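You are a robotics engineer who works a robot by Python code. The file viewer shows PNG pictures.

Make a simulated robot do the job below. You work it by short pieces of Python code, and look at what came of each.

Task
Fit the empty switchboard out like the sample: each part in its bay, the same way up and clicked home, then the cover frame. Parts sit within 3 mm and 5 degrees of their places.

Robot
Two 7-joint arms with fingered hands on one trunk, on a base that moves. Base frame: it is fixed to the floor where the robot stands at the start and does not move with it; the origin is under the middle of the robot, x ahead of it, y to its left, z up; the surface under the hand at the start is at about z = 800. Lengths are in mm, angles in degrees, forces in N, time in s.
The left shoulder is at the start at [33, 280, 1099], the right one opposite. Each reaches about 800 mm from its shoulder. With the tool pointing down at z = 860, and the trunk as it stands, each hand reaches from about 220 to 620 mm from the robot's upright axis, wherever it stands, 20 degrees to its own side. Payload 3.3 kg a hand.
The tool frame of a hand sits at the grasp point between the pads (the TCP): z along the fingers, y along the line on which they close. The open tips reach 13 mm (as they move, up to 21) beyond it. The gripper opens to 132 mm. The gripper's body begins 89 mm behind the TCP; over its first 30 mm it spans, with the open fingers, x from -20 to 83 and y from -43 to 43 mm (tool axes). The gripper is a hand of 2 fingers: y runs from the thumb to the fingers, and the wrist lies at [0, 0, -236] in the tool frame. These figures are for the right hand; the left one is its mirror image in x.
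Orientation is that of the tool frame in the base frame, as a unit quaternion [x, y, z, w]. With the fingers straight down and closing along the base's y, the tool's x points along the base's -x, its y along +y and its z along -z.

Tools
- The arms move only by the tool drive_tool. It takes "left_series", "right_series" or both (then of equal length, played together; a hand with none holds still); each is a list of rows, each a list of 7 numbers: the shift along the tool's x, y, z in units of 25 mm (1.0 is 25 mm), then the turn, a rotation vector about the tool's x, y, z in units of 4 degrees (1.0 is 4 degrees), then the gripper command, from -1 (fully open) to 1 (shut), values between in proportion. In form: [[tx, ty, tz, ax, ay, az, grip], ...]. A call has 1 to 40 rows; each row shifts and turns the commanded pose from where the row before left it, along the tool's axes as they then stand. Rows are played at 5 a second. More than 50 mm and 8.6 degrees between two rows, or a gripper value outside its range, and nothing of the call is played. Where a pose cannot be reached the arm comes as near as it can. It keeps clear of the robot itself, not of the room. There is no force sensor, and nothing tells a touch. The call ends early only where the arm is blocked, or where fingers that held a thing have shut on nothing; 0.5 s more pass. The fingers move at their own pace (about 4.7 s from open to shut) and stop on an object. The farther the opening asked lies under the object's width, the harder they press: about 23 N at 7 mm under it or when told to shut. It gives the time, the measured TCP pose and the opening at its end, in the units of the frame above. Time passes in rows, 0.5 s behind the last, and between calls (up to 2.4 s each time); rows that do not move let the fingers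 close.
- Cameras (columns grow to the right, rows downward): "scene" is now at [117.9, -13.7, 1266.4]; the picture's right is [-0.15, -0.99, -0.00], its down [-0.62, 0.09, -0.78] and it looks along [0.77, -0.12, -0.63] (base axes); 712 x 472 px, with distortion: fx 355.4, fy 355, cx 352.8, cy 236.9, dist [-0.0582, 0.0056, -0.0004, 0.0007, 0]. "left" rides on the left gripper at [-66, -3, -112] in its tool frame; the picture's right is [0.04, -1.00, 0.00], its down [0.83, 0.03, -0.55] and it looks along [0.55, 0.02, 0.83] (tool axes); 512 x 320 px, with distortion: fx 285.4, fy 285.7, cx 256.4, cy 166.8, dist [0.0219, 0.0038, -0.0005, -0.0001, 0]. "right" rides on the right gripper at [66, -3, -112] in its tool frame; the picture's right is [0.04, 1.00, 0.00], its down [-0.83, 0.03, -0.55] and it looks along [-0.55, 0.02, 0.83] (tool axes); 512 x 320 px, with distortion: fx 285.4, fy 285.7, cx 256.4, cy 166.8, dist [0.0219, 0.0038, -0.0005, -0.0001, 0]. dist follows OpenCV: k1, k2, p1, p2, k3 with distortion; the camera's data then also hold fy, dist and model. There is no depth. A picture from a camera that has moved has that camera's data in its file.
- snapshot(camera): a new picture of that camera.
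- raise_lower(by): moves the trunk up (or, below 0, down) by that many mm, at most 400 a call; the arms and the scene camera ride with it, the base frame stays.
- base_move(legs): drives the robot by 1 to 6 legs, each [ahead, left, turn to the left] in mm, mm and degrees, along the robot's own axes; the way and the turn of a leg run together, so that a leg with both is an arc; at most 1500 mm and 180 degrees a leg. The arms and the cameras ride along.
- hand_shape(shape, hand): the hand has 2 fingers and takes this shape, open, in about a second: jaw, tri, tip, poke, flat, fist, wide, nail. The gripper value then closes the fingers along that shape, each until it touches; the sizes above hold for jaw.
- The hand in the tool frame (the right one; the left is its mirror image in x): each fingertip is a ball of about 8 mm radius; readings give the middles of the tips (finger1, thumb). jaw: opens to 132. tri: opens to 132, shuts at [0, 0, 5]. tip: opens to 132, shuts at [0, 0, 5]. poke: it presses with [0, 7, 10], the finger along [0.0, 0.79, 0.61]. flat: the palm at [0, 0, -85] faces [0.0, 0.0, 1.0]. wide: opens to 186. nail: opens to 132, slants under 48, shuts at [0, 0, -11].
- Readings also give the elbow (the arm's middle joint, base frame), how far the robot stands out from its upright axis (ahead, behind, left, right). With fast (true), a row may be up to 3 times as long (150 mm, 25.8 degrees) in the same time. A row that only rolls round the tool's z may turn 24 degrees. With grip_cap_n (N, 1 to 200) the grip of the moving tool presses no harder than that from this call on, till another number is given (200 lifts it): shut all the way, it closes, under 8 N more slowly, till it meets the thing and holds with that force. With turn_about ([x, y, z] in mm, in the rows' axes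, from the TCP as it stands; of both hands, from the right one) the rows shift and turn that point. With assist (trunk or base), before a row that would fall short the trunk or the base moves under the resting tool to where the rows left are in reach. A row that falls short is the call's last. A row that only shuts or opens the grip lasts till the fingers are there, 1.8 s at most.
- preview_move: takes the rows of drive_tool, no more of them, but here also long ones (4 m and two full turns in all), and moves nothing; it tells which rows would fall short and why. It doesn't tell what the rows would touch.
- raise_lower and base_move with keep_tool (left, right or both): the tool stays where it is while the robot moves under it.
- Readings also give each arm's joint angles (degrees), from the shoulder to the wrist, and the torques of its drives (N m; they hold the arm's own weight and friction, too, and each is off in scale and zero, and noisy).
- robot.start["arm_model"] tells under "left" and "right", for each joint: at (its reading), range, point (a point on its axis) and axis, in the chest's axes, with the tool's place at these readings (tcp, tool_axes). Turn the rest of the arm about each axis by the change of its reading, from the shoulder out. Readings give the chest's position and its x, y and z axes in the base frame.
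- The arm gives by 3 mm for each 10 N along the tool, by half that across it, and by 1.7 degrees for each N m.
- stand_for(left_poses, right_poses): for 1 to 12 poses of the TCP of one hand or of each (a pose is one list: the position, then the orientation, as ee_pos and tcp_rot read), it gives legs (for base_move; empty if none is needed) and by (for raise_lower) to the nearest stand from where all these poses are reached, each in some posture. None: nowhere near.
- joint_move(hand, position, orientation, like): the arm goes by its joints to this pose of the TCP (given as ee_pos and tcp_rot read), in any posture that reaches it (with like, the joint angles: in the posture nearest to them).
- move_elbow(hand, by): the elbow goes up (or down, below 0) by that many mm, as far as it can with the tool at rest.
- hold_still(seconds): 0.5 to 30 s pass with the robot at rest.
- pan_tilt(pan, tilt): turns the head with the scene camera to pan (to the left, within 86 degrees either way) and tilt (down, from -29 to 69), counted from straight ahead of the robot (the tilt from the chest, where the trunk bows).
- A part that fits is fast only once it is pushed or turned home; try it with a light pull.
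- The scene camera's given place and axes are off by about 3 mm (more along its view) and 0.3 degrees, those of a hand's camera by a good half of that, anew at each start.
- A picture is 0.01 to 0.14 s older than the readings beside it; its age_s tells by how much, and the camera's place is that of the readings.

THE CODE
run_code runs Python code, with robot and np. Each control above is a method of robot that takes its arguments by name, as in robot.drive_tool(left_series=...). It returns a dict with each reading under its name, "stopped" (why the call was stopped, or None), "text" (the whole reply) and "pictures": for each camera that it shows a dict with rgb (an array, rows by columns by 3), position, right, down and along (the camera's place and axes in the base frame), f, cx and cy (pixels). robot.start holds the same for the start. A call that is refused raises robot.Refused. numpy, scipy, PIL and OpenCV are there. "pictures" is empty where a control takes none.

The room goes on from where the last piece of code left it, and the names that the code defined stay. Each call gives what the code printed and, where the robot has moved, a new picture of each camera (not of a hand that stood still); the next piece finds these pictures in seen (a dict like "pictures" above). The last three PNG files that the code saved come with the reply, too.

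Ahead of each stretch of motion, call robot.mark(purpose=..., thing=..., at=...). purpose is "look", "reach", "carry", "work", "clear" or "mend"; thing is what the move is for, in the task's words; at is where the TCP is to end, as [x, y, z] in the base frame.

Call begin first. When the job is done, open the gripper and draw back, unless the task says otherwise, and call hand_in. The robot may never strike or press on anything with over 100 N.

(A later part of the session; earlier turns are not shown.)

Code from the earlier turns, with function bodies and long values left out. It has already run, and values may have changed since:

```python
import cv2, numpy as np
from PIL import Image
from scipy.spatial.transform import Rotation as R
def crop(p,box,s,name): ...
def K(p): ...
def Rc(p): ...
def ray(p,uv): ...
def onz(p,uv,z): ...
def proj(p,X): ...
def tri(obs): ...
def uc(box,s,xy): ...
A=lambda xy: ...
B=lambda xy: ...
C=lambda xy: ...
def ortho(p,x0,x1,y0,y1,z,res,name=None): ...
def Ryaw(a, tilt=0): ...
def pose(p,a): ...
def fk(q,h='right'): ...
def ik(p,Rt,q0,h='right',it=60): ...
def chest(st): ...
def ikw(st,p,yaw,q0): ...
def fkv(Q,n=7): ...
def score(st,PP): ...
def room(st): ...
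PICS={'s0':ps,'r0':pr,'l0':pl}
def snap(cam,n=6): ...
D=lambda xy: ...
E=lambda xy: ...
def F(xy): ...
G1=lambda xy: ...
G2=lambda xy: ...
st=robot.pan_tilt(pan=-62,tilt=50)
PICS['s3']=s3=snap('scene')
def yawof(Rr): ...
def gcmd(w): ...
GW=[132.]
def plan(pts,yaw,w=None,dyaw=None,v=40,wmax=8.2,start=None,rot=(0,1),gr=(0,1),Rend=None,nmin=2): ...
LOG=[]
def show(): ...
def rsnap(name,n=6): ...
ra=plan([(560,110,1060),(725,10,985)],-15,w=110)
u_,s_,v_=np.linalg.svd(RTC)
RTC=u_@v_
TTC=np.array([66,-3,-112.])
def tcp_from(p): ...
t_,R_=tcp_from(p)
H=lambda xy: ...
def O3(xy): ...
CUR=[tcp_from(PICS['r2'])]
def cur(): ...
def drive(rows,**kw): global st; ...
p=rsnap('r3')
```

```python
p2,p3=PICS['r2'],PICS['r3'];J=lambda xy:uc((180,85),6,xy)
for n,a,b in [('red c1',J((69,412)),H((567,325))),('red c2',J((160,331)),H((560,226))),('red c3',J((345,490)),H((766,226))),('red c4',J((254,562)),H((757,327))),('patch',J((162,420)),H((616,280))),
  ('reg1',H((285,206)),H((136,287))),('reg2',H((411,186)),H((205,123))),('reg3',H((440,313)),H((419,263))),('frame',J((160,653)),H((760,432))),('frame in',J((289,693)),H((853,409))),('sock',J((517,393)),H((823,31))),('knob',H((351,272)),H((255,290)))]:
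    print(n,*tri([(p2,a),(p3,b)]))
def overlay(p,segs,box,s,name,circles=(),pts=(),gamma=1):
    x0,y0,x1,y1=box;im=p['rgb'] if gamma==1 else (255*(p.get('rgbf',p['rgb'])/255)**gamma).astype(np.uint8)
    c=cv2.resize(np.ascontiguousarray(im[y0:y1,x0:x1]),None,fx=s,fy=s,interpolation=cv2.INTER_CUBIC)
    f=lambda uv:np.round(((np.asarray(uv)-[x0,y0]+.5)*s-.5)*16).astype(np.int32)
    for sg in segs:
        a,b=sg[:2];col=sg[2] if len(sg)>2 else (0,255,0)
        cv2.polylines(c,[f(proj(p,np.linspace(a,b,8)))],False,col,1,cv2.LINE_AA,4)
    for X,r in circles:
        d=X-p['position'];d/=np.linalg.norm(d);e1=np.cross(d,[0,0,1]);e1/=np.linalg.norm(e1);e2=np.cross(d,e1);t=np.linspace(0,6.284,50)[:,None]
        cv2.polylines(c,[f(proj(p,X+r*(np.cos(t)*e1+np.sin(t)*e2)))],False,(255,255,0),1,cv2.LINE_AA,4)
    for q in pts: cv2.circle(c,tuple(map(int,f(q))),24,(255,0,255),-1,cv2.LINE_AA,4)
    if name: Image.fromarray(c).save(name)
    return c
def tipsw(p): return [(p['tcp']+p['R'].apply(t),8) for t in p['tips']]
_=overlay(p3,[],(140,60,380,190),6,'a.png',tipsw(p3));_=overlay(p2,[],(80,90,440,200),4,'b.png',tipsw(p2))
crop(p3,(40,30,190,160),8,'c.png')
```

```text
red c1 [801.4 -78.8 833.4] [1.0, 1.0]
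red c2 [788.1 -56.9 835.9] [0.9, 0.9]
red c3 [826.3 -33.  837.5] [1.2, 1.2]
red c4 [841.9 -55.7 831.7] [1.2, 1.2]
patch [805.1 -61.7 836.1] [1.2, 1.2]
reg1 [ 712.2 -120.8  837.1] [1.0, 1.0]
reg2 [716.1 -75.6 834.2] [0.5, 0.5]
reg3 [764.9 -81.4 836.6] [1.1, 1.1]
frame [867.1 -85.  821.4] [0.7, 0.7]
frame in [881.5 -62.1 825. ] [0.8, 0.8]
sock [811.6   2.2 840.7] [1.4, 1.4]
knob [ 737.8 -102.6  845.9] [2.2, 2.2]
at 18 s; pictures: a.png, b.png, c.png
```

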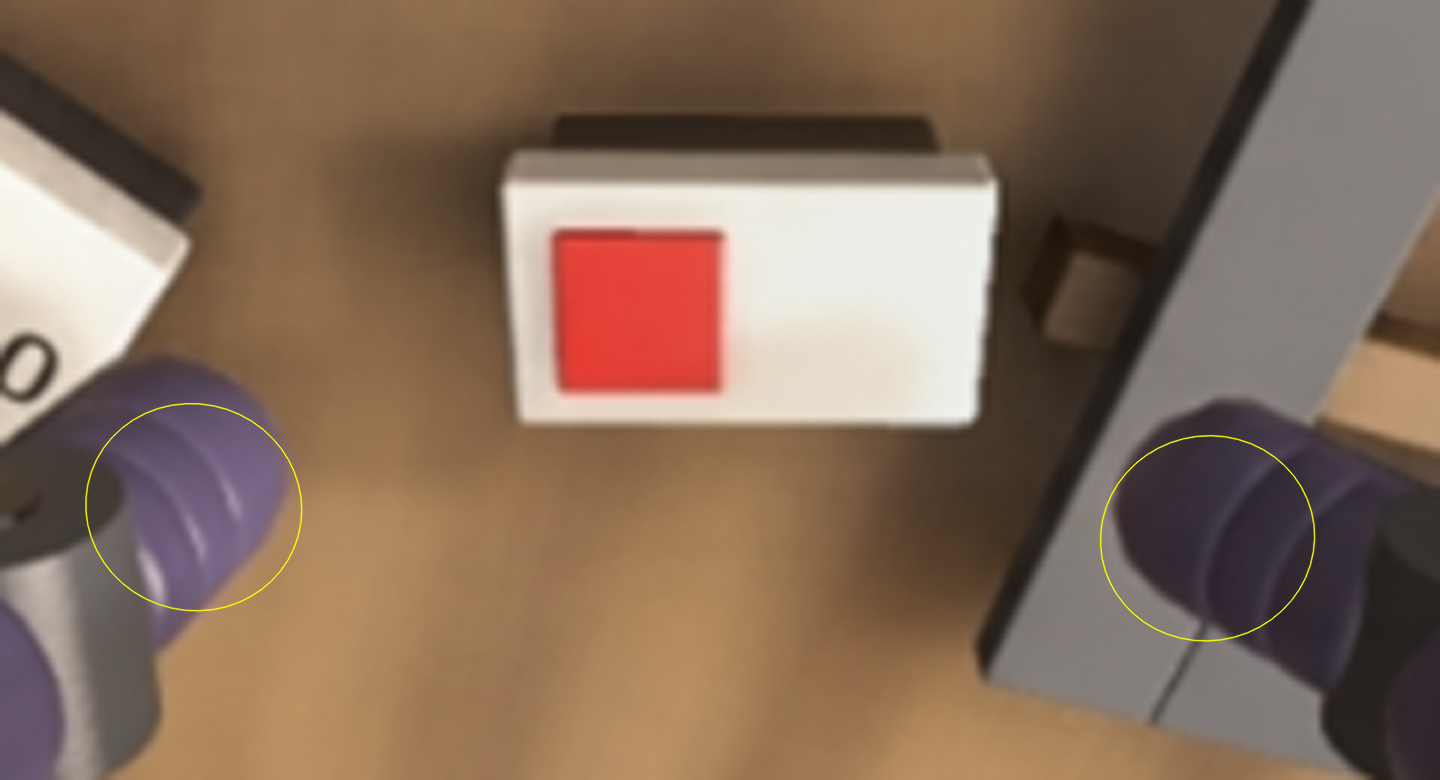

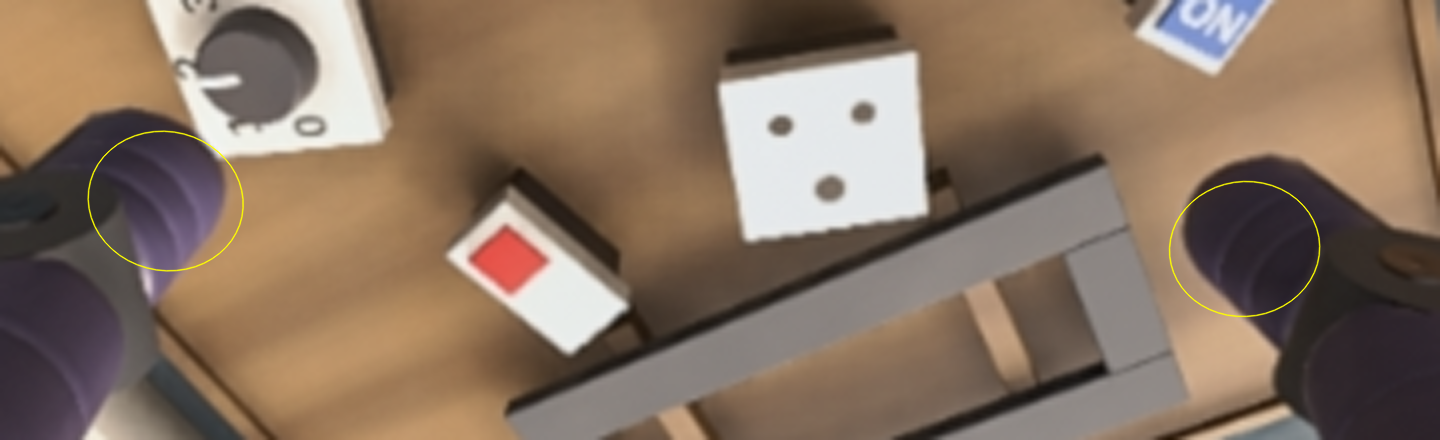

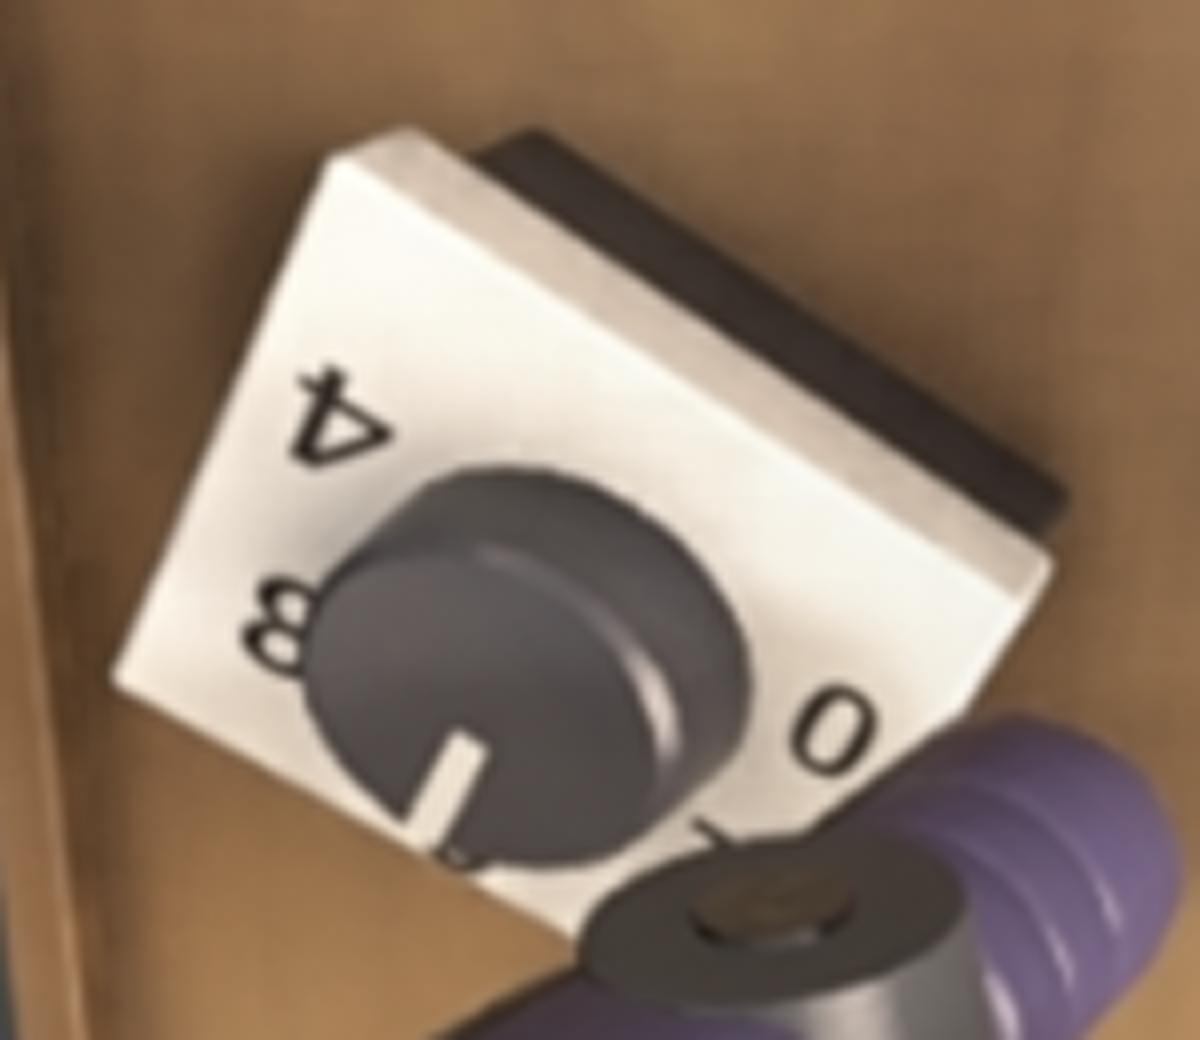

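```python
PAR={};PRI={};OBS={}
def par(n,v,s=100.): PAR[n]=float(v);PRI[n]=(float(v),float(s))
for c,k in (('r',1),('s',1.8)):
    for i,s_ in enumerate([1.7,1.7,3,.18,.18,.18]): par(f'm{c}{i}',0,s_*k)
    par('bias'+c,0,.3);par('f'+c,0,.002)
par('W1',24,1);par('W2',48,1);par('H',45,1);par('T',9,2);par('D',21,4);par('inx',2.5,2);par('iny',2.5,2);par('ztop',834,5)
for n,v in dict(red=(814,-56,209.5),sock=(793,26.4,-2.6),reg=(739,-103,-97),blue=(767.7,126.7,142.2),frame=(887,18.4,15),board=(605,-340,-7)).items():
    for a,b in zip('xya',v): par(n+a,b)
par('framez',822,6);par('FL',190,5);par('FH',89,5);par('fl',146,5);par('fh',46,5);par('FT',7,3)
par('boardz',860,6);par('BL',187,5);par('BH',89,5);par('bh',42,3);par('pitch',24.3,1);par('wall',3.5,2)
def cam(name,P=None):
    P=P or PAR;p=PICS[name];c=name[0]
    if name+'_0' not in PAR:
        old=name in('r0','r1','s0','s1')
        for i in range(6): par(f'{name}_{i}',0,((1.5 if old else .35) if i<3 else (.2 if old else .08)))
    if 'Rc' not in p: p['Rc']=Rc(p)
    mt=np.array([P[f'm{c}{i}'] for i in range(6)]);nz=np.array([P[f'{name}_{i}'] for i in range(6)])
    return p['position']+p['Rc']@mt[:3]+nz[:3],p['Rc']@cv2.Rodrigues(np.radians(mt[3:]+nz[3:]))[0]
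def cpic(name):
    o,Rm=cam(name);p=dict(PICS[name]);k=1+PAR['f'+name[0]];p.update(position=o,right=Rm[:,0],down=Rm[:,1],along=Rm[:,2],f=p['f']*k,fy=p['fy']*k);return p
# object axes: u = up on the sample (to the back of the board), v = to the left, w = out of the face
def opose(o,P):
    if o+'rx' in P:
        Rm=R.from_euler('ZYX',[P[o+'a'],P[o+'ry'],P[o+'rx']],degrees=True).as_matrix()
    else:
        a=np.radians(P[o+'a']);Rm=np.array([[np.cos(a),-np.sin(a),0],[np.sin(a),np.cos(a),0],[0,0,1]])
    return np.array([P[o+'x'],P[o+'y'],P.get(o+'z',P['ztop'])]),Rm
def rect(tag,hu,hv,z,v0=0):
    c=[(hu,hv+v0,z),(hu,-hv+v0,z),(-hu,-hv+v0,z),(-hu,hv+v0,z)]
    return {tag+'U':(c[0],c[1]),tag+'R':(c[1],c[2]),tag+'D':(c[2],c[3]),tag+'L':(c[3],c[0])}
def vert(tag,hu,hv,z0,z1): return {tag+n:((a*hu,b*hv,z0),(a*hu,b*hv,z1)) for n,a,b in(('UL',1,1),('UR',1,-1),('DL',-1,1),('DR',-1,-1))}
BAYV=dict(red=2.5,sock=1,reg=-1,blue=-2.5);NW=dict(red=1,sock=2,reg=2,blue=1)
def model(o,P):
    k=o.split('@')[0]
    if k=='frame': return {**rect('t',P['FH']/2,P['FL']/2,0),**rect('p',P['FH']/2,P['FL']/2,-P['FT']),**rect('i',P['fh']/2,P['fl']/2,0),**rect('j',P['fh']/2,P['fl']/2,-P['FT'])}
    if k=='board':
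        d=rect('t',P['BH']/2,P['BL']/2,0)
        for i,n in enumerate(BAYV): d.update(rect(str(i),P['bh']/2,(NW[n]*P['pitch']-P['wall'])/2,0,BAYV[n]*P['pitch']))
        return d
    W=P['W%d'%NW[k]]/2;Hh=P['H']/2
    return {**rect('t',Hh,W,0),**rect('p',Hh,W,-P['T']),**rect('b',Hh-P['inx'],W-P['iny'],-P['T']-P['D']),**vert('v',Hh-P['inx'],W-P['iny'],-P['T']-P['D']*.45,-P['T']-P['D'])}
def segs(o,keys=None,P=None):
    P=P or PAR;t,Rm=opose(o,P);m=model(o,P);return {k:np.array(m[k])@Rm.T+t for k in (keys or m)}
def fmask(p,uv):
    ok=(uv[:,0]>4)&(uv[:,1]>5)&(uv[:,0]<p['rgb'].shape[1]-5)&(uv[:,1]<p['rgb'].shape[0]-5)
    if 'tips' in p:
        for t,sg in zip(p['tips'],(1,-1)):
            c=proj(p,p['tcp']+p['R'].apply(t))[0];dx=(uv[:,0]-c[0])*sg;dy=uv[:,1]-c[1]
            ok&=~((dy>-30)&(dx>-20+.5*np.clip(dy-5,0,100))&(dx+dy>-36))
    for poly in p.get('hide',[]): ok&=np.array([cv2.pointPolygonTest(np.float32(poly),tuple(map(float,q)),True)<-2 for q in uv])
    return ok
def edges(name,o,keys,r=2.5,thr=4,tr=(0,1)):
    p=cpic(name);im=PICS[name].get('rgbf',PICS[name]['rgb'].astype(np.float32));keys=keys.split()
    for k,sg in segs(o,keys).items():
        OBS.pop((name,o,k),None)
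        e=proj(p,sg);L=np.linalg.norm(e[1]-e[0]);mg=min(.3,2.5/L);n=int(np.clip(L,5,120))
        t=np.linspace(max(mg,tr[0]),min(1-mg,tr[1]),n);uv=proj(p,sg[0]+t[:,None]*(sg[1]-sg[0]));uv=uv[fmask(PICS[name],uv)]
        if len(uv)<4: continue
        d=uv[-1]-uv[0];d/=np.linalg.norm(d);nn=np.array([-d[1],d[0]]);s=np.arange(-r-.5,r+.51,.1)
        g=uv[:,None]+s[None,:,None]*nn
        I=cv2.remap(im,g[...,0].astype(np.float32),g[...,1].astype(np.float32),cv2.INTER_CUBIC)
        Gd=I[:,10:]-I[:,:-10];s=s[5:-5];Gm=np.linalg.norm(Gd,axis=2)/1.73;j=Gm.argmax(1);ar=np.arange(len(j))
        w=np.clip(Gm-.6*Gm.max(1)[:,None],0,None)*(np.abs(s[None]-s[j][:,None])<1.3);off=(w*s).sum(1)/(w.sum(1)+1e-9)
        pol=np.sign(Gd[ar,j].sum(1));ok=(Gm.max(1)>thr)&(j>1)&(j<len(s)-2)
        if ok.sum()<4: continue
        for it in range(4):
            c=np.polyfit(ar[ok],off[ok],1) if it else [0,np.median(off[ok])];rs=np.abs(off-np.polyval(c,ar));ok2=ok&(rs<max(.35,2.5*np.median(rs[ok])))
            if ok2.sum()>=4: ok=ok2
        q=(uv+off[:,None]*nn)[ok];p0=PICS[name]
        un=cv2.undistortPoints(q[:,None],K(p0),np.array(p0['dist'],float))[:,0]
        OBS[(name,o,k)]=dict(uv=q,un=un,dark=-pol[ok,None]*nn/p0['f'],w=np.sqrt(min(2,.5+np.linalg.norm(q[-1]-q[0])/20)/len(q))/.15)
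def resid(P,keys):
    cs={};os_={};out=[]
    for key in keys:
        name,o,k=key;ob=OBS[key]
        if name not in cs: cs[name]=cam(name,P)
        if o not in os_: os_[o]=(*opose(o,P),model(o,P))
        c,Rm=cs[name];t,Ro,m=os_[o];a,b=(np.array(m[k])@Ro.T+t-c)@Rm
        l=np.array([a[1]*b[2]-a[2]*b[1],a[2]*b[0]-a[0]*b[2],a[0]*b[1]-a[1]*b[0]]);l/=np.hypot(l[0],l[1])
        out.append(((ob['un']-P['bias'+name[0]]*ob['dark'])/(1+P['f'+name[0]])@l[:2]+l[2])*PICS[name]['f'])
    return out
EXTRA=[]
def solve(free=None,keys=None,show_=None,bad=.4):
    keys=keys or list(OBS);pics={k[0] for k in keys}
    for n in pics: cam(n)
    free=free or list(PAR);mu=np.array([PRI[n][0] for n in free]);sg=np.array([PRI[n][1] for n in free])
    def f(x):
        P=dict(PAR);P.update(zip(free,x));rs=resid(P,keys)
        return np.concatenate([r/(1+(r/.5)**2)**.25*OBS[k]['w'] for r,k in zip(rs,keys)]+[(x-mu)/sg]+[np.atleast_1d(e(P)) for e in EXTRA])
    x=np.array([PAR[n] for n in free])
    for it in range(8):
        r0=f(x);Jm=np.stack([(f(x+np.eye(len(x))[i]*1e-4)-r0)/1e-4 for i in range(len(x))],1)
        dx=-np.linalg.solve(Jm.T@Jm,Jm.T@r0);a=min((1,.6,.3,.1),key=lambda a:(f(x+a*dx)**2).sum());x=x+a*dx
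        if np.abs(a*dx).max()<.01: break
    sd=dict(zip(free,np.sqrt(np.diag(np.linalg.inv(Jm.T@Jm)))));PAR.update(zip(free,map(float,x)))
    print('chi2 %.1f edges %d'%((f(x)**2).sum(),len(keys)),'; '.join('%s %.2f±%.2f'%(n,PAR[n],sd[n]) for n in free if (show_(n) if show_ else '_' not in n)))
    print('bad',[(k,round(float(r.mean()),2),round(float(r.std()),2)) for k,r in zip(keys,resid(PAR,keys)) if np.sqrt((r**2).mean())>bad])
def view(name,box=(0,0,512,320),s=2.5,fn='a.png',extra=(),gamma=1,pts=False):
    p=cpic(name);sg=[tuple(segs(o,[k])[k]) for (n,o,k) in OBS if n==name]+list(extra)
    return overlay(p,sg,box,s,fn,tipsw(p) if 'tips' in p else (),[q for k in OBS if k[0]==name for q in OBS[k]['uv'][::3]] if pts else (),gamma)
def redo23(r):
    edges('r2','red','tU tD tL tR',r);edges('r2','sock','tU tD tL tR',r);edges('r2','blue','tU tD tL tR',min(r,1.5));edges('r2','reg','tU tD tL tR',r)
    edges('r2','frame','tD tL tR iU iL iR iD',min(r,1.8))
    edges('r3','red','tU tD tL tR',r);edges('r3','reg','tU tD tL tR',r);edges('r3','frame','tD tR iU iD tU',r);edges('r3','sock','tU tR',r+1)
redo23(3);solve();redo23(1.5);solve()
view('r2',pts=True);_=view('r3',fn='b.png',pts=True)
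```

```text
chi2 193.6 edges 35 mr0 1.04±0.96; mr1 0.10±1.26; mr2 2.03±1.96; mr3 -0.08±0.13; mr4 0.12±0.14; mr5 0.05±0.16; biasr -0.08±0.05; fr 0.00±0.00; ms0 0.00±3.06; ms1 0.00±3.06; ms2 0.00±5.40; ms3 0.00±0.32; ms4 0.00±0.32; ms5 0.00±0.32; biass 0.00±0.30; fs 0.00±0.00; W1 24.25±0.16; W2 48.49±0.25; H 45.48±0.24; T 9.00±2.00; D 21.00±4.00; inx 2.50±2.00; iny 2.50±2.00; ztop 835.89±2.12; redx 815.27±1.00; redy -54.71±0.94; reda 211.22±0.27; sockx 793.38±1.01; socky 27.46±1.11; socka -2.79±0.30; regx 740.80±0.82; regy -100.12±0.87; rega -96.15±0.34; bluex 768.58±1.13; bluey 127.00±1.43; bluea 142.24±0.39; framex 885.14±1.43; framey 19.90±1.23; framea 14.70±0.20; boardx 605.00±100.00; boardy -340.00±100.00; boarda -7.00±100.00; framez 825.62±2.28; FL 188.73±1.12; FH 89.42±0.67; fl 146.23±0.90; fh 47.36±0.40; FT 7.00±3.00; boardz 860.00±6.00; BL 187.00±5.00; BH 89.00±5.00; bh 42.00±3.00; pitch 24.30±1.00; wall 3.50±2.00
bad [(('r2', 'reg', 'tD'), -2.59, 0.18), (('r2', 'frame', 'tL'), 0.4, 0.37), (('r2', 'frame', 'iL'), -0.36, 0.18), (('r2', 'frame', 'iR'), 0.47, 0.1)]
chi2 58.1 edges 35 mr0 1.27±0.96; mr1 0.45±1.25; mr2 3.04±1.94; mr3 -0.13±0.12; mr4 0.07±0.12; mr5 -0.00±0.16; biasr 0.06±0.05; fr 0.00±0.00; ms0 0.00±3.06; ms1 0.00±3.06; ms2 0.00±5.40; ms3 0.00±0.32; ms4 0.00±0.32; ms5 0.00±0.32; biass 0.00±0.30; fs 0.00±0.00; W1 24.00±0.16; W2 48.20±0.25; H 45.10±0.24; T 9.00±2.00; D 21.00±4.00; inx 2.50±2.00; iny 2.50±2.00; ztop 835.85±2.11; redx 815.77±0.99; redy -55.33±0.92; reda 211.34±0.26; sockx 793.89±1.00; socky 27.13±1.09; socka -2.61±0.29; regx 741.44±0.81; regy -100.72±0.81; rega -96.36±0.24; bluex 769.06±1.12; bluey 126.42±1.42; bluea 142.26±0.39; framex 884.81±1.44; framey 19.04±1.21; framea 14.71±0.20; boardx 605.00±100.00; boardy -340.00±100.00; boarda -7.00±100.00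; framez 826.65±2.25; FL 187.63±1.10; FH 88.59±0.67; fl 146.00±5.00; fh 47.66±0.37; FT 7.00±3.00; boardz 860.00±6.00; BL 187.00±5.00; BH 89.00±5.00; bh 42.00±3.00; pitch 24.30±1.00; wall 3.50±2.00
bad [(('r2', 'frame', 'tL'), -0.12, 0.48)]
at 18 s; pictures: a.png, b.png
```

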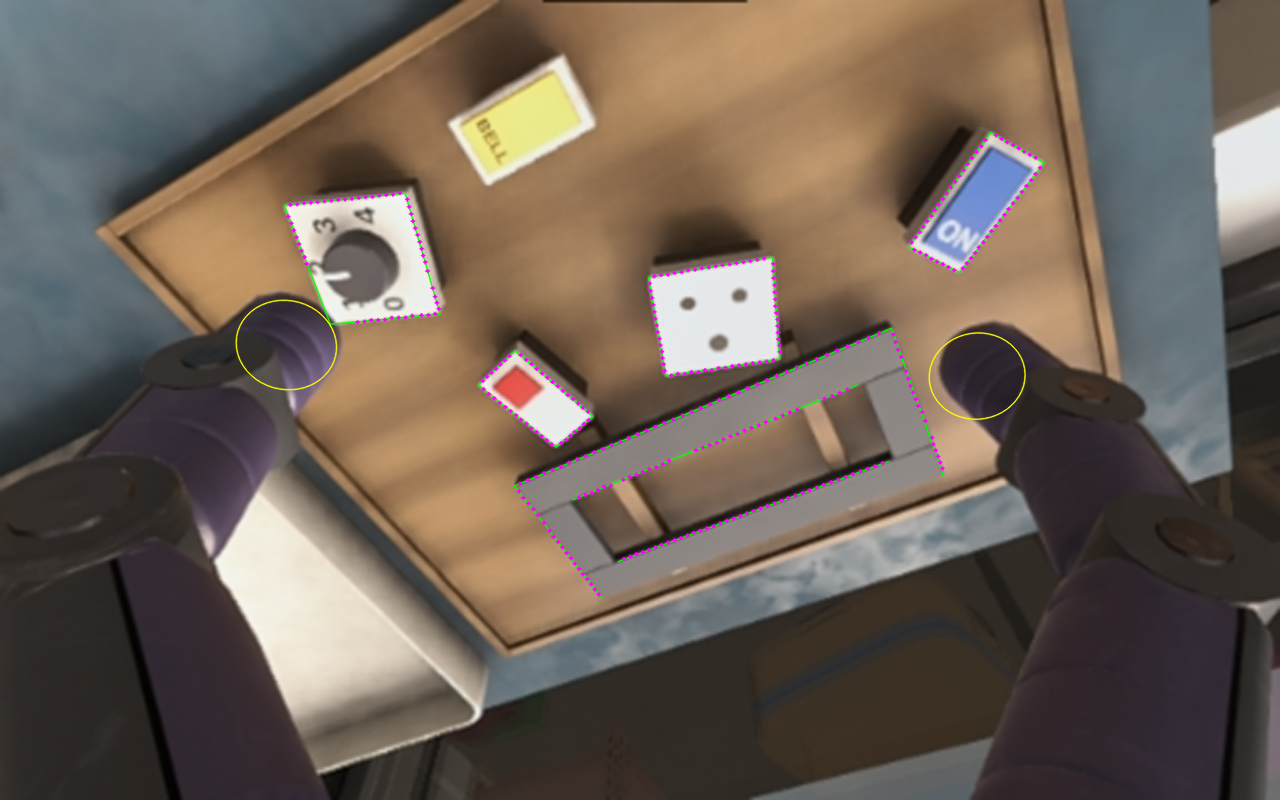

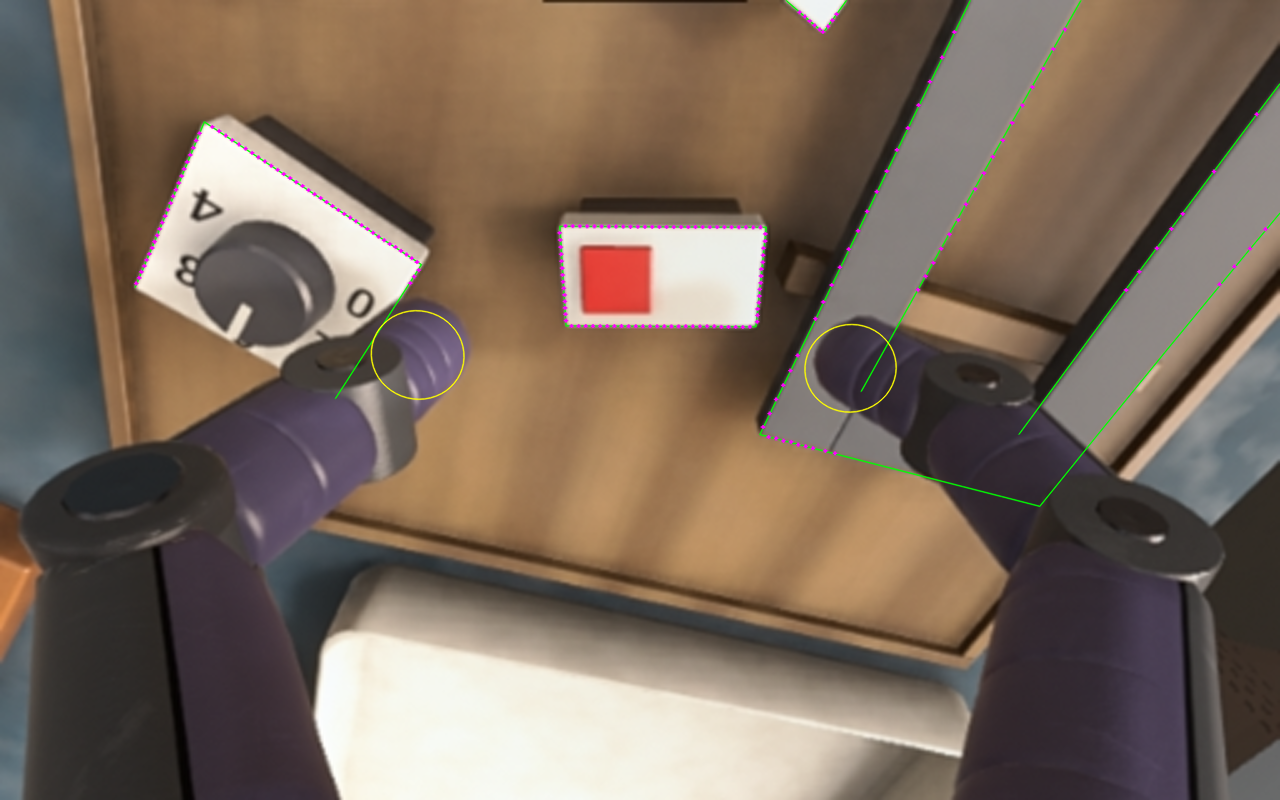

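```python
def tipres(P):
    p=PICS['r3'];mt=np.array([P[f'mr{i}'] for i in range(6)]);o=TTC+RTC@mt[:3];Rm=RTC@cv2.Rodrigues(np.radians(mt[3:]))[0]
    X=(np.array([[0,39.5,5],[0,-40,5]])-o)@Rm;uv=X[:,:2]/X[:,2:]*285.9+[256.4,166.8]
    return ((uv-np.array([[343.2,143.4],[169.2,136.6]]))/2.5).ravel()
EXTRA[:]=[tipres]
PICS['s1']['hide']=[[(305,255),(345,255),(350,302),(325,304)],[(60,190),(118,190),(113,260),(118,325),(60,325)]]
PICS['s0']['hide']=[[(448,232),(448,205),(480,205),(474,232)],[(205,150),(270,150),(330,215),(350,300),(320,300),(275,232),(230,185)]]
for n in('r0','r1'):
    PICS[n]['tcp'],PICS[n]['R']=tcp_from(PICS[n]);PICS[n]['tips']=np.array([[0,75,5.],[0,-74,5]])
def redoB(r):
    edges('s1','board','tU tD tL tR 0U 1U 2U 3U 0D 1D 2D 3D 0L',r);edges('s0','board','tU tD tR 2U 3U 0D 1D 2D 0L',r)
    edges('r0','board','tU tD tR 0U 1U 2U 3U 0D 1D 2D 3D 0L',r);edges('r1','board','tU tD tL tR 1U 2U 3U 1D 2D 3D 3R',r)
    if r<2:
        edges('r1','board','3L 2R 2L 1R',1);edges('r0','board','0R 1L 2L 3L',1)
        for n in('s1','s2','s3','r0'): edges(n,'sock','tU tD tL tR',1.2)
        for n in('s1','r0'): edges(n,'red','tU tD tL tR',1.2);edges(n,'reg','tU tD tR',1.2)
redoB(3);solve();redoB(1.5)
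edges('r3','red','pR bR',2);edges('r3','reg','pD bD',2);edges('r2','sock','pD bD',1.5);edges('r2','blue','bL',1.5);edges('r3','red','vUR vDR',2,tr=(.5,1));edges('r3','reg','vDR',2,tr=(.4,1))
solve()
ex=lambda o,ks:[(*v,(255,0,0)) for v in segs(o,ks.split()).values()]
_=view('r3',(40,30,340,160),4.5,extra=ex('red','vUR vDR')+ex('reg','vDR vDL'));_=view('s1',(110,200,230,310),9,'b.png',extra=ex('sock','pD bD bR vDR vDL vUR')+ex('reg','pR bR vUR vDR'));_=view('r1',(280,60,460,195),6,'c.png')
```

```text
chi2 107.2 edges 77 mr0 0.47±0.65; mr1 1.79±0.72; mr2 3.02±1.38; mr3 -0.05±0.11; mr4 0.01±0.11; mr5 0.01±0.14; biasr 0.05±0.04; fr 0.00±0.00; ms0 -1.02±2.29; ms1 0.01±2.08; ms2 -2.04±2.47; ms3 0.37±0.20; ms4 0.06±0.21; ms5 0.06±0.18; biass 0.13±0.05; fs 0.00±0.00; W1 23.90±0.15; W2 48.05±0.21; H 44.94±0.20; T 9.00±2.00; D 21.00±4.00; inx 2.50±2.00; iny 2.50±2.00; ztop 837.22±1.44; redx 815.42±0.77; redy -56.36±0.69; reda 211.32±0.24; sockx 793.72±0.78; socky 25.81±0.78; socka -2.71±0.26; regx 741.37±0.66; regy -101.55±0.67; rega -96.37±0.22; bluex 769.09±0.90; bluey 124.76±1.04; bluea 142.16±0.37; framex 884.24±1.18; framey 17.67±0.88; framea 14.64±0.18; boardx 606.93±2.38; boardy -339.82±1.56; boarda -7.44±0.20; framez 827.94±1.66; FL 186.88±0.98; FH 88.18±0.62; fl 146.00±5.00; fh 47.42±0.34; FT 7.00±3.00; boardz 862.80±2.66; BL 185.91±1.17; BH 87.99±0.63; bh 40.68±0.33; pitch 24.58±0.35; wall 3.32±1.90
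bad [(('r2', 'frame', 'tL'), -0.11, 0.47)]
chi2 158.7 edges 119 mr0 0.18±0.59; mr1 1.79±0.70; mr2 3.28±1.31; mr3 -0.03±0.10; mr4 0.02±0.10; mr5 0.06±0.11; biasr 0.11±0.04; fr 0.00±0.00; ms0 -0.14±1.59; ms1 -1.18±1.70; ms2 -0.62±1.98; ms3 0.32±0.12; ms4 0.12±0.12; ms5 0.05±0.11; biass 0.16±0.04; fs 0.00±0.00; W1 23.74±0.12; W2 47.84±0.16; H 44.78±0.15; T 9.04±0.15; D 19.35±0.31; inx 2.83±0.11; iny 2.01±0.11; ztop 837.34±1.32; redx 815.16±0.68; redy -56.35±0.65; reda 211.22±0.19; sockx 793.58±0.70; socky 25.62±0.70; socka -2.71±0.21; regx 741.31±0.61; regy -101.40±0.61; rega -96.39±0.19; bluex 769.16±0.80; bluey 124.43±0.87; bluea 142.11±0.33; framex 883.93±1.01; framey 17.46±0.80; framea 14.59±0.15; boardx 606.37±1.73; boardy -341.04±0.78; boarda -7.47±0.14; framez 828.17±1.53; FL 186.35±0.77; FH 88.00±0.52; fl 146.00±5.00; fh 47.42±0.29; FT 7.00±3.00; boardz 863.51±2.21; BL 185.25±0.92; BH 87.38±0.48; bh 40.59±0.27; pitch 24.53±0.12; wall 3.46±0.17
bad [(('r2', 'frame', 'tL'), -0.16, 0.53), (('r3', 'red', 'vDR'), -0.42, 0.03)]
at 18 s; pictures: a.png, b.png, c.png
```

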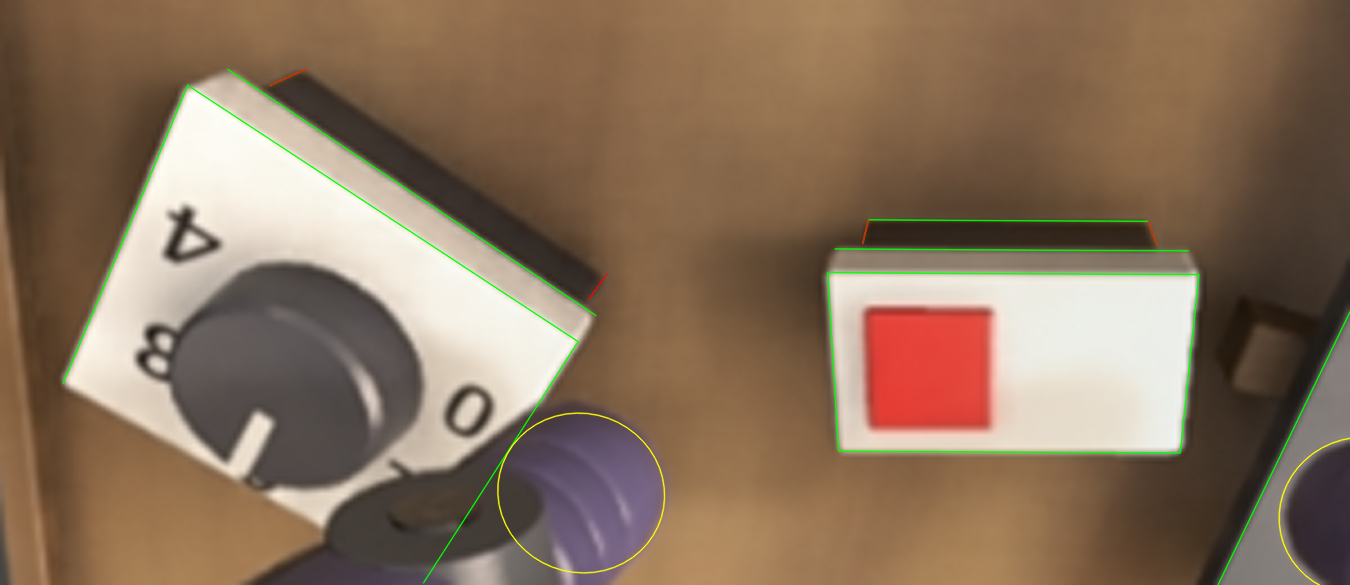

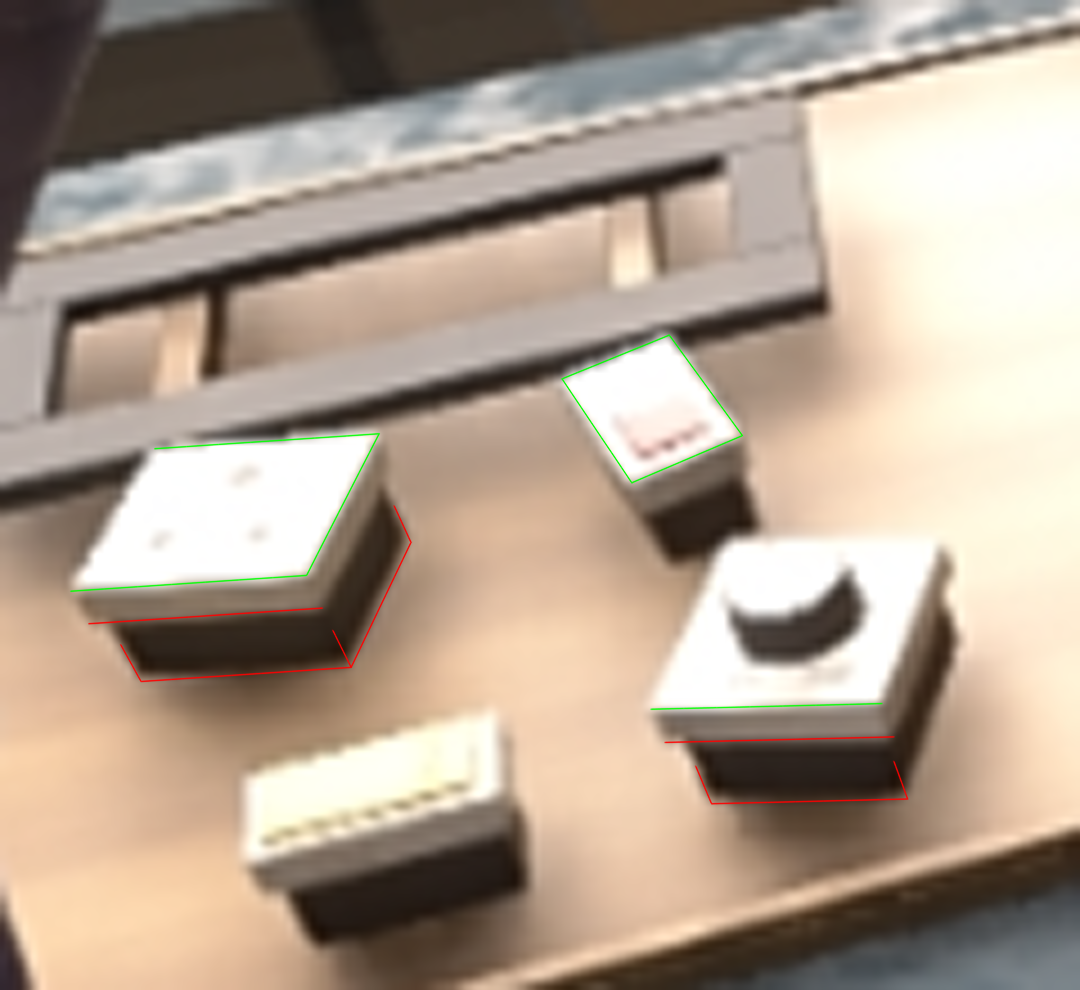

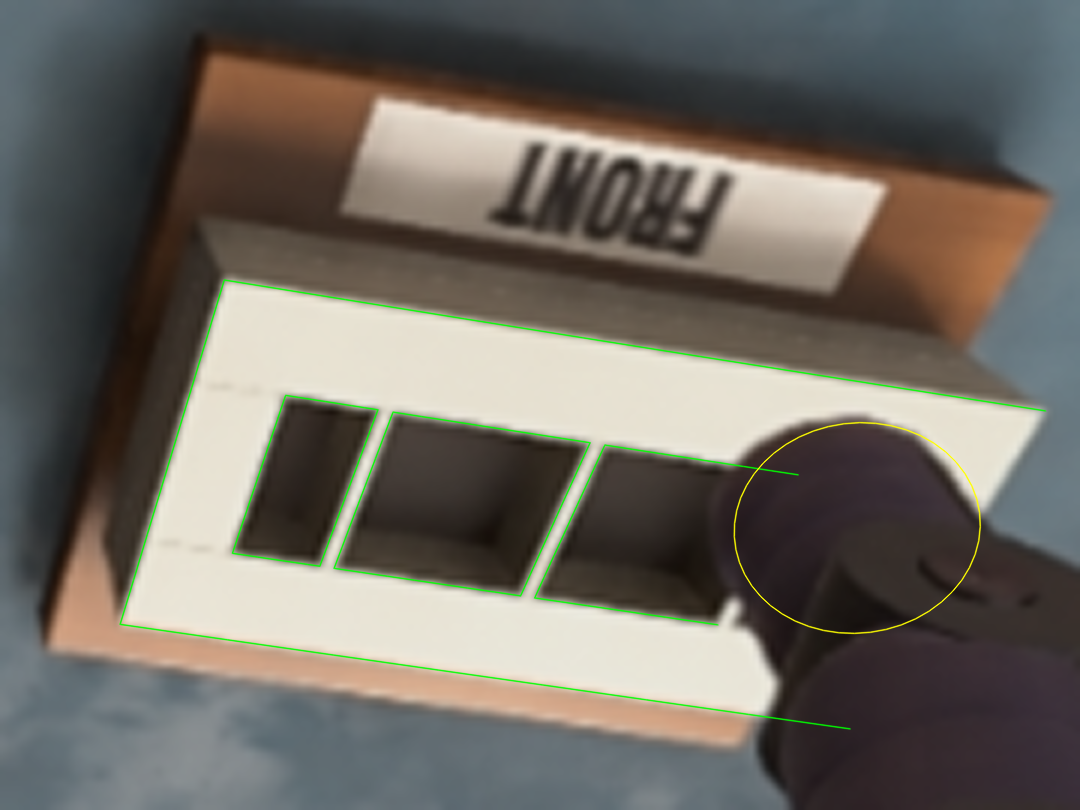

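```python
drive(plan([(814.6,-56.7,868),(814.6,-56.7,853)],-58.8,w=53,v=15,gr=(0,.7)))
p=rsnap('r4');edges('r4','red','tU tD tL tR pR bR',2);edges('r4','reg','tD tR pD',2);edges('r4','frame','tD iD',2)
solve();_=view('r4')
```

```text
read [814.5, -54.5, 854.9] t 19.2 stop None p [816.3 -53.7 854.6] yaw -58.82 tilt [-0.26, -0.15] w 50.3 [[-0.2, 32.4, 5.1], [0.5, -34.0, 5.5]] 
  q [86.6, 82.5, -137.6, 72.7, -39.9, 12.7, 143.8] tau [3.67, 1.86, 2.73, -1.19, -0.06, -0.06, -0.06] chest [159.0, -235.5, 1327.7]
chi2 213.9 edges 127 mr0 0.17±0.58; mr1 1.82±0.69; mr2 3.72±1.29; mr3 -0.04±0.10; mr4 0.04±0.10; mr5 0.05±0.11; biasr 0.15±0.03; fr 0.00±0.00; ms0 -0.29±1.58; ms1 -1.34±1.69; ms2 -0.32±1.97; ms3 0.32±0.12; ms4 0.13±0.12; ms5 0.04±0.11; biass 0.20±0.04; fs 0.00±0.00; W1 23.66±0.10; W2 47.72±0.15; H 44.62±0.14; T 9.16±0.12; D 19.21±0.29; inx 2.73±0.10; iny 1.97±0.10; ztop 837.31±1.28; redx 815.37±0.62; redy -56.01±0.61; reda 211.21±0.17; sockx 793.79±0.65; socky 25.85±0.67; socka -2.69±0.21; regx 741.71±0.56; regy -101.12±0.57; rega -96.29±0.18; bluex 769.27±0.76; bluey 124.57±0.82; bluea 142.18±0.33; framex 883.71±0.95; framey 17.85±0.76; framea 14.69±0.15; boardx 606.84±1.71; boardy -340.75±0.76; boarda -7.44±0.14; framez 828.74±1.49; FL 185.74±0.74; FH 87.74±0.51; fl 146.00±5.00; fh 47.27±0.28; FT 7.00±3.00; boardz 863.45±2.21; BL 185.11±0.92; BH 87.24±0.48; bh 40.73±0.27; pitch 24.52±0.12; wall 3.34±0.17
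bad [(('r2', 'frame', 'tL'), -0.18, 0.56), (('r4', 'reg', 'tD'), 0.6, 0.94)]
at 19 s; pictures: scene, right, a.png
```

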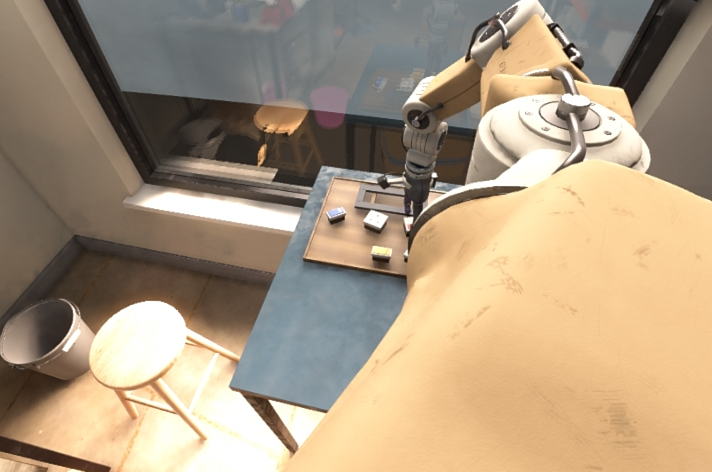

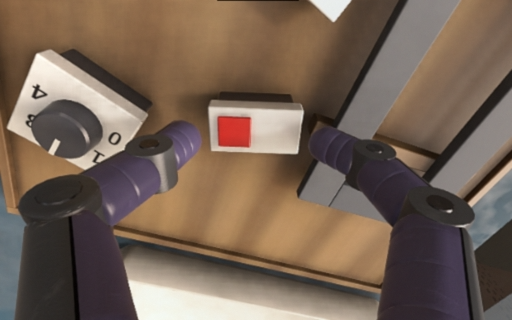

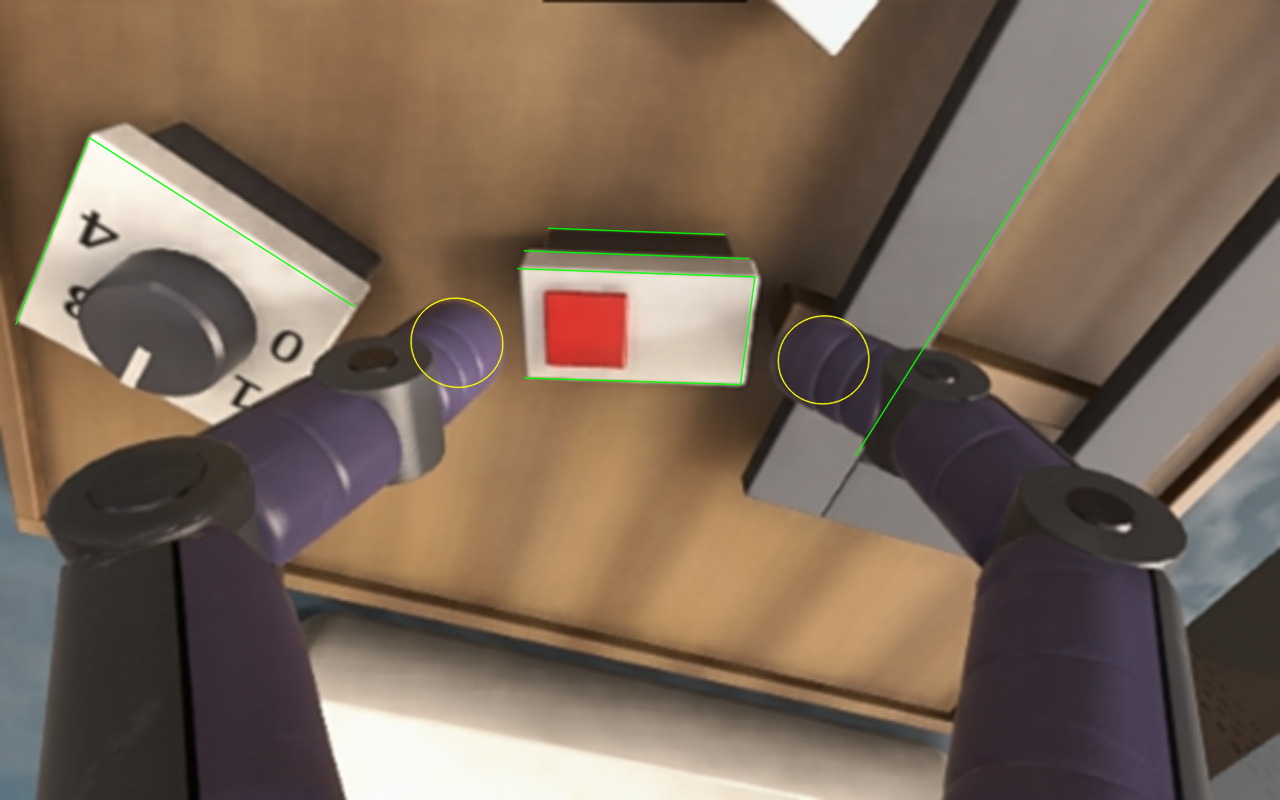

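```python
def cam(name,P=None):
    P=P or PAR;p=PICS[name];c=name[0]
    if name+'_0' not in PAR:
        for i in range(6): par(f'{name}_{i}',0,(.9 if i<3 else .12))
    if 'Rc' not in p: p['Rc']=Rc(p)
    mt=np.array([P[f'm{c}{i}'] for i in range(6)]);nz=np.array([P[f'{name}_{i}'] for i in range(6)])
    return p['position']+p['Rc']@mt[:3]+nz[:3],p['Rc']@cv2.Rodrigues(np.radians(mt[3:]+nz[3:]))[0]
for n in('r2','r3','r4','s2','s3'):
    for i in range(6): PRI[f'{n}_{i}']=(0,.9 if i<3 else .12)
def vtcp(name):
    p=PICS[name];nz=np.array([PAR[f'{name}_{i}'] for i in range(6)]);Rt=p['Rc']@cv2.Rodrigues(np.radians(nz[3:]))[0]@RTC.T
    return p['position']+nz[:3]-Rt@TTC,R.from_matrix(Rt)
def pv(name): return [f'{name}_{i}' for i in range(6)]
def kk(*names): return [k for k in OBS if k[0] in names]
def rel(name,o):
    t,Rt=vtcp(name);c,Ro=opose(o,PAR);print('tcp',t,'yaw %.2f'%yawof(Rt),o,'in tool',Rt.inv().apply(c-t).round(2).tolist())
for r in(3.5,1.8):
    edges('r4','red','tU tD tL tR',r);edges('r4','reg','tD tR',r);edges('r4','frame','tD iD',r);edges('r4','sock','tU tR',r)
    solve(pv('r4'),kk('r4'),lambda n:1)
edges('r4','red','pR bR',1.5);edges('r4','reg','pD bD',1.5)
solve();_=view('r4',(130,60,400,190),5);rel('r4','red')
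for n in('r2','r3','r4'):print(vtcp(n)[0],[round(PAR[k],2) for k in pv(n)])
```

```text
chi2 33.0 edges 12 r4_0 -0.46±0.16; r4_1 -1.60±0.16; r4_2 -0.38±0.09; r4_3 0.18±0.07; r4_4 0.05±0.05; r4_5 -0.20±0.03
bad []
chi2 32.3 edges 12 r4_0 -0.47±0.16; r4_1 -1.59±0.16; r4_2 -0.39±0.09; r4_3 0.18±0.07; r4_4 0.05±0.05; r4_5 -0.20±0.03
bad []
chi2 189.5 edges 133 mr0 -0.01±0.67; mr1 1.81±0.71; mr2 3.79±1.45; mr3 -0.06±0.11; mr4 0.06±0.10; mr5 0.04±0.12; biasr 0.08±0.03; fr 0.00±0.00; ms0 -0.30±1.65; ms1 -1.38±1.73; ms2 -0.69±2.17; ms3 0.31±0.13; ms4 0.12±0.13; ms5 0.03±0.13; biass 0.15±0.04; fs 0.00±0.00; W1 23.87±0.11; W2 47.89±0.17; H 44.83±0.16; T 8.98±0.10; D 18.63±0.20; inx 2.96±0.09; iny 1.90±0.09; ztop 837.07±1.42; redx 815.85±0.89; redy -55.96±0.84; reda 211.18±0.17; sockx 794.18±0.90; socky 26.07±0.90; socka -2.63±0.22; regx 741.90±0.83; regy -101.01±0.80; rega -96.45±0.17; bluex 769.81±0.99; bluey 124.91±1.07; bluea 142.16±0.33; framex 884.66±1.17; framey 17.93±0.98; framea 14.58±0.15; boardx 606.88±1.78; boardy -340.91±0.88; boarda -7.45±0.14; framez 828.22±1.59; FL 186.40±0.79; FH 88.21±0.53; fl 146.00±5.00; fh 47.44±0.29; FT 7.00±3.00; boardz 863.35±2.25; BL 185.40±0.94; BH 87.51±0.49; bh 40.55±0.27; pitch 24.54±0.12; wall 3.53±0.17
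bad [(('r2', 'frame', 'tL'), -0.16, 0.52), (('r3', 'red', 'vUR'), -0.44, 0.04)]
tcp [816.2 -54.7 854.1] yaw -58.76 red in tool [-0.94, -0.99, 16.99]
[725.4  10.7 988.3] [-0.34, 0.43, -0.2, -0.07, 0.05, 0.06]
[811.8 -57.3 879.9] [0.43, 0.79, 0.44, -0.05, 0.07, 0.08]
[816.2 -54.7 854.1] [-0.08, -1.06, -0.45, 0.07, -0.01, -0.07]
at 19 s; pictures: a.png
```

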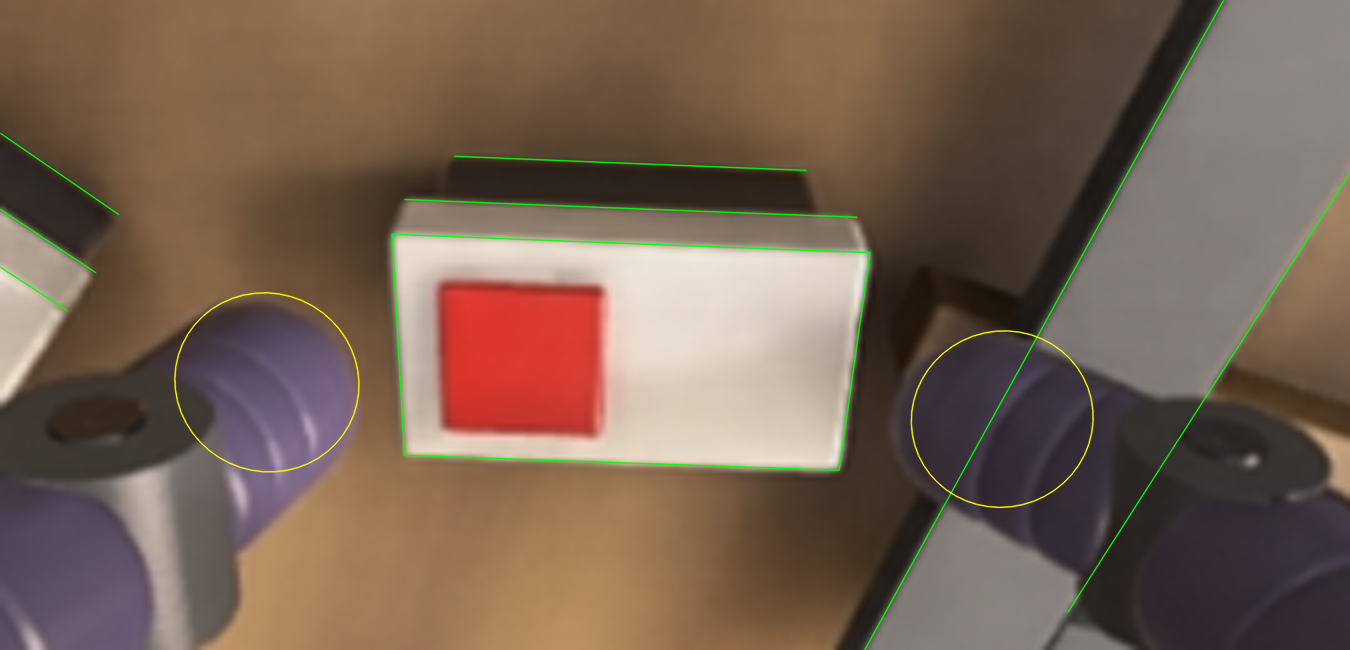

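```python
def step(d,n=2,w=None,rot=(0,0,0)):
    w=GW[0] if w is None else w
    return [[*(float(x)/25/n for x in d),*(float(x)/4/n for x in rot),gcmd(w)] for i in range(n)]
drive(step((-.6,0,16),3)+step((0,0,0),1)+step((0,0,0),2,w=35))
p=rsnap('r5');_=overlay(cpic('r5'),[tuple(v) for v in segs('red','tU tD tL tR'.split()).values()],(130,60,400,190),5,'a.png',tipsw(p))
```

```text
read [815.3, -54.2, 836.8] t 21.4 stop None p [816.8 -54.5 837.8] yaw -58.75 tilt [-0.23, -0.12] w 40.4 [[0.1, 27.9, 4.8], [-0.5, -27.0, 3.7]] 
  q [76.0, 80.2, -131.0, 69.6, -36.1, 13.9, 145.0] tau [3.54, 4.86, 2.37, -2.03, -0.03, 0.01, 0.0] chest [158.9, -235.5, 1328.1]
at 21 s; pictures: scene, right, a.png
```

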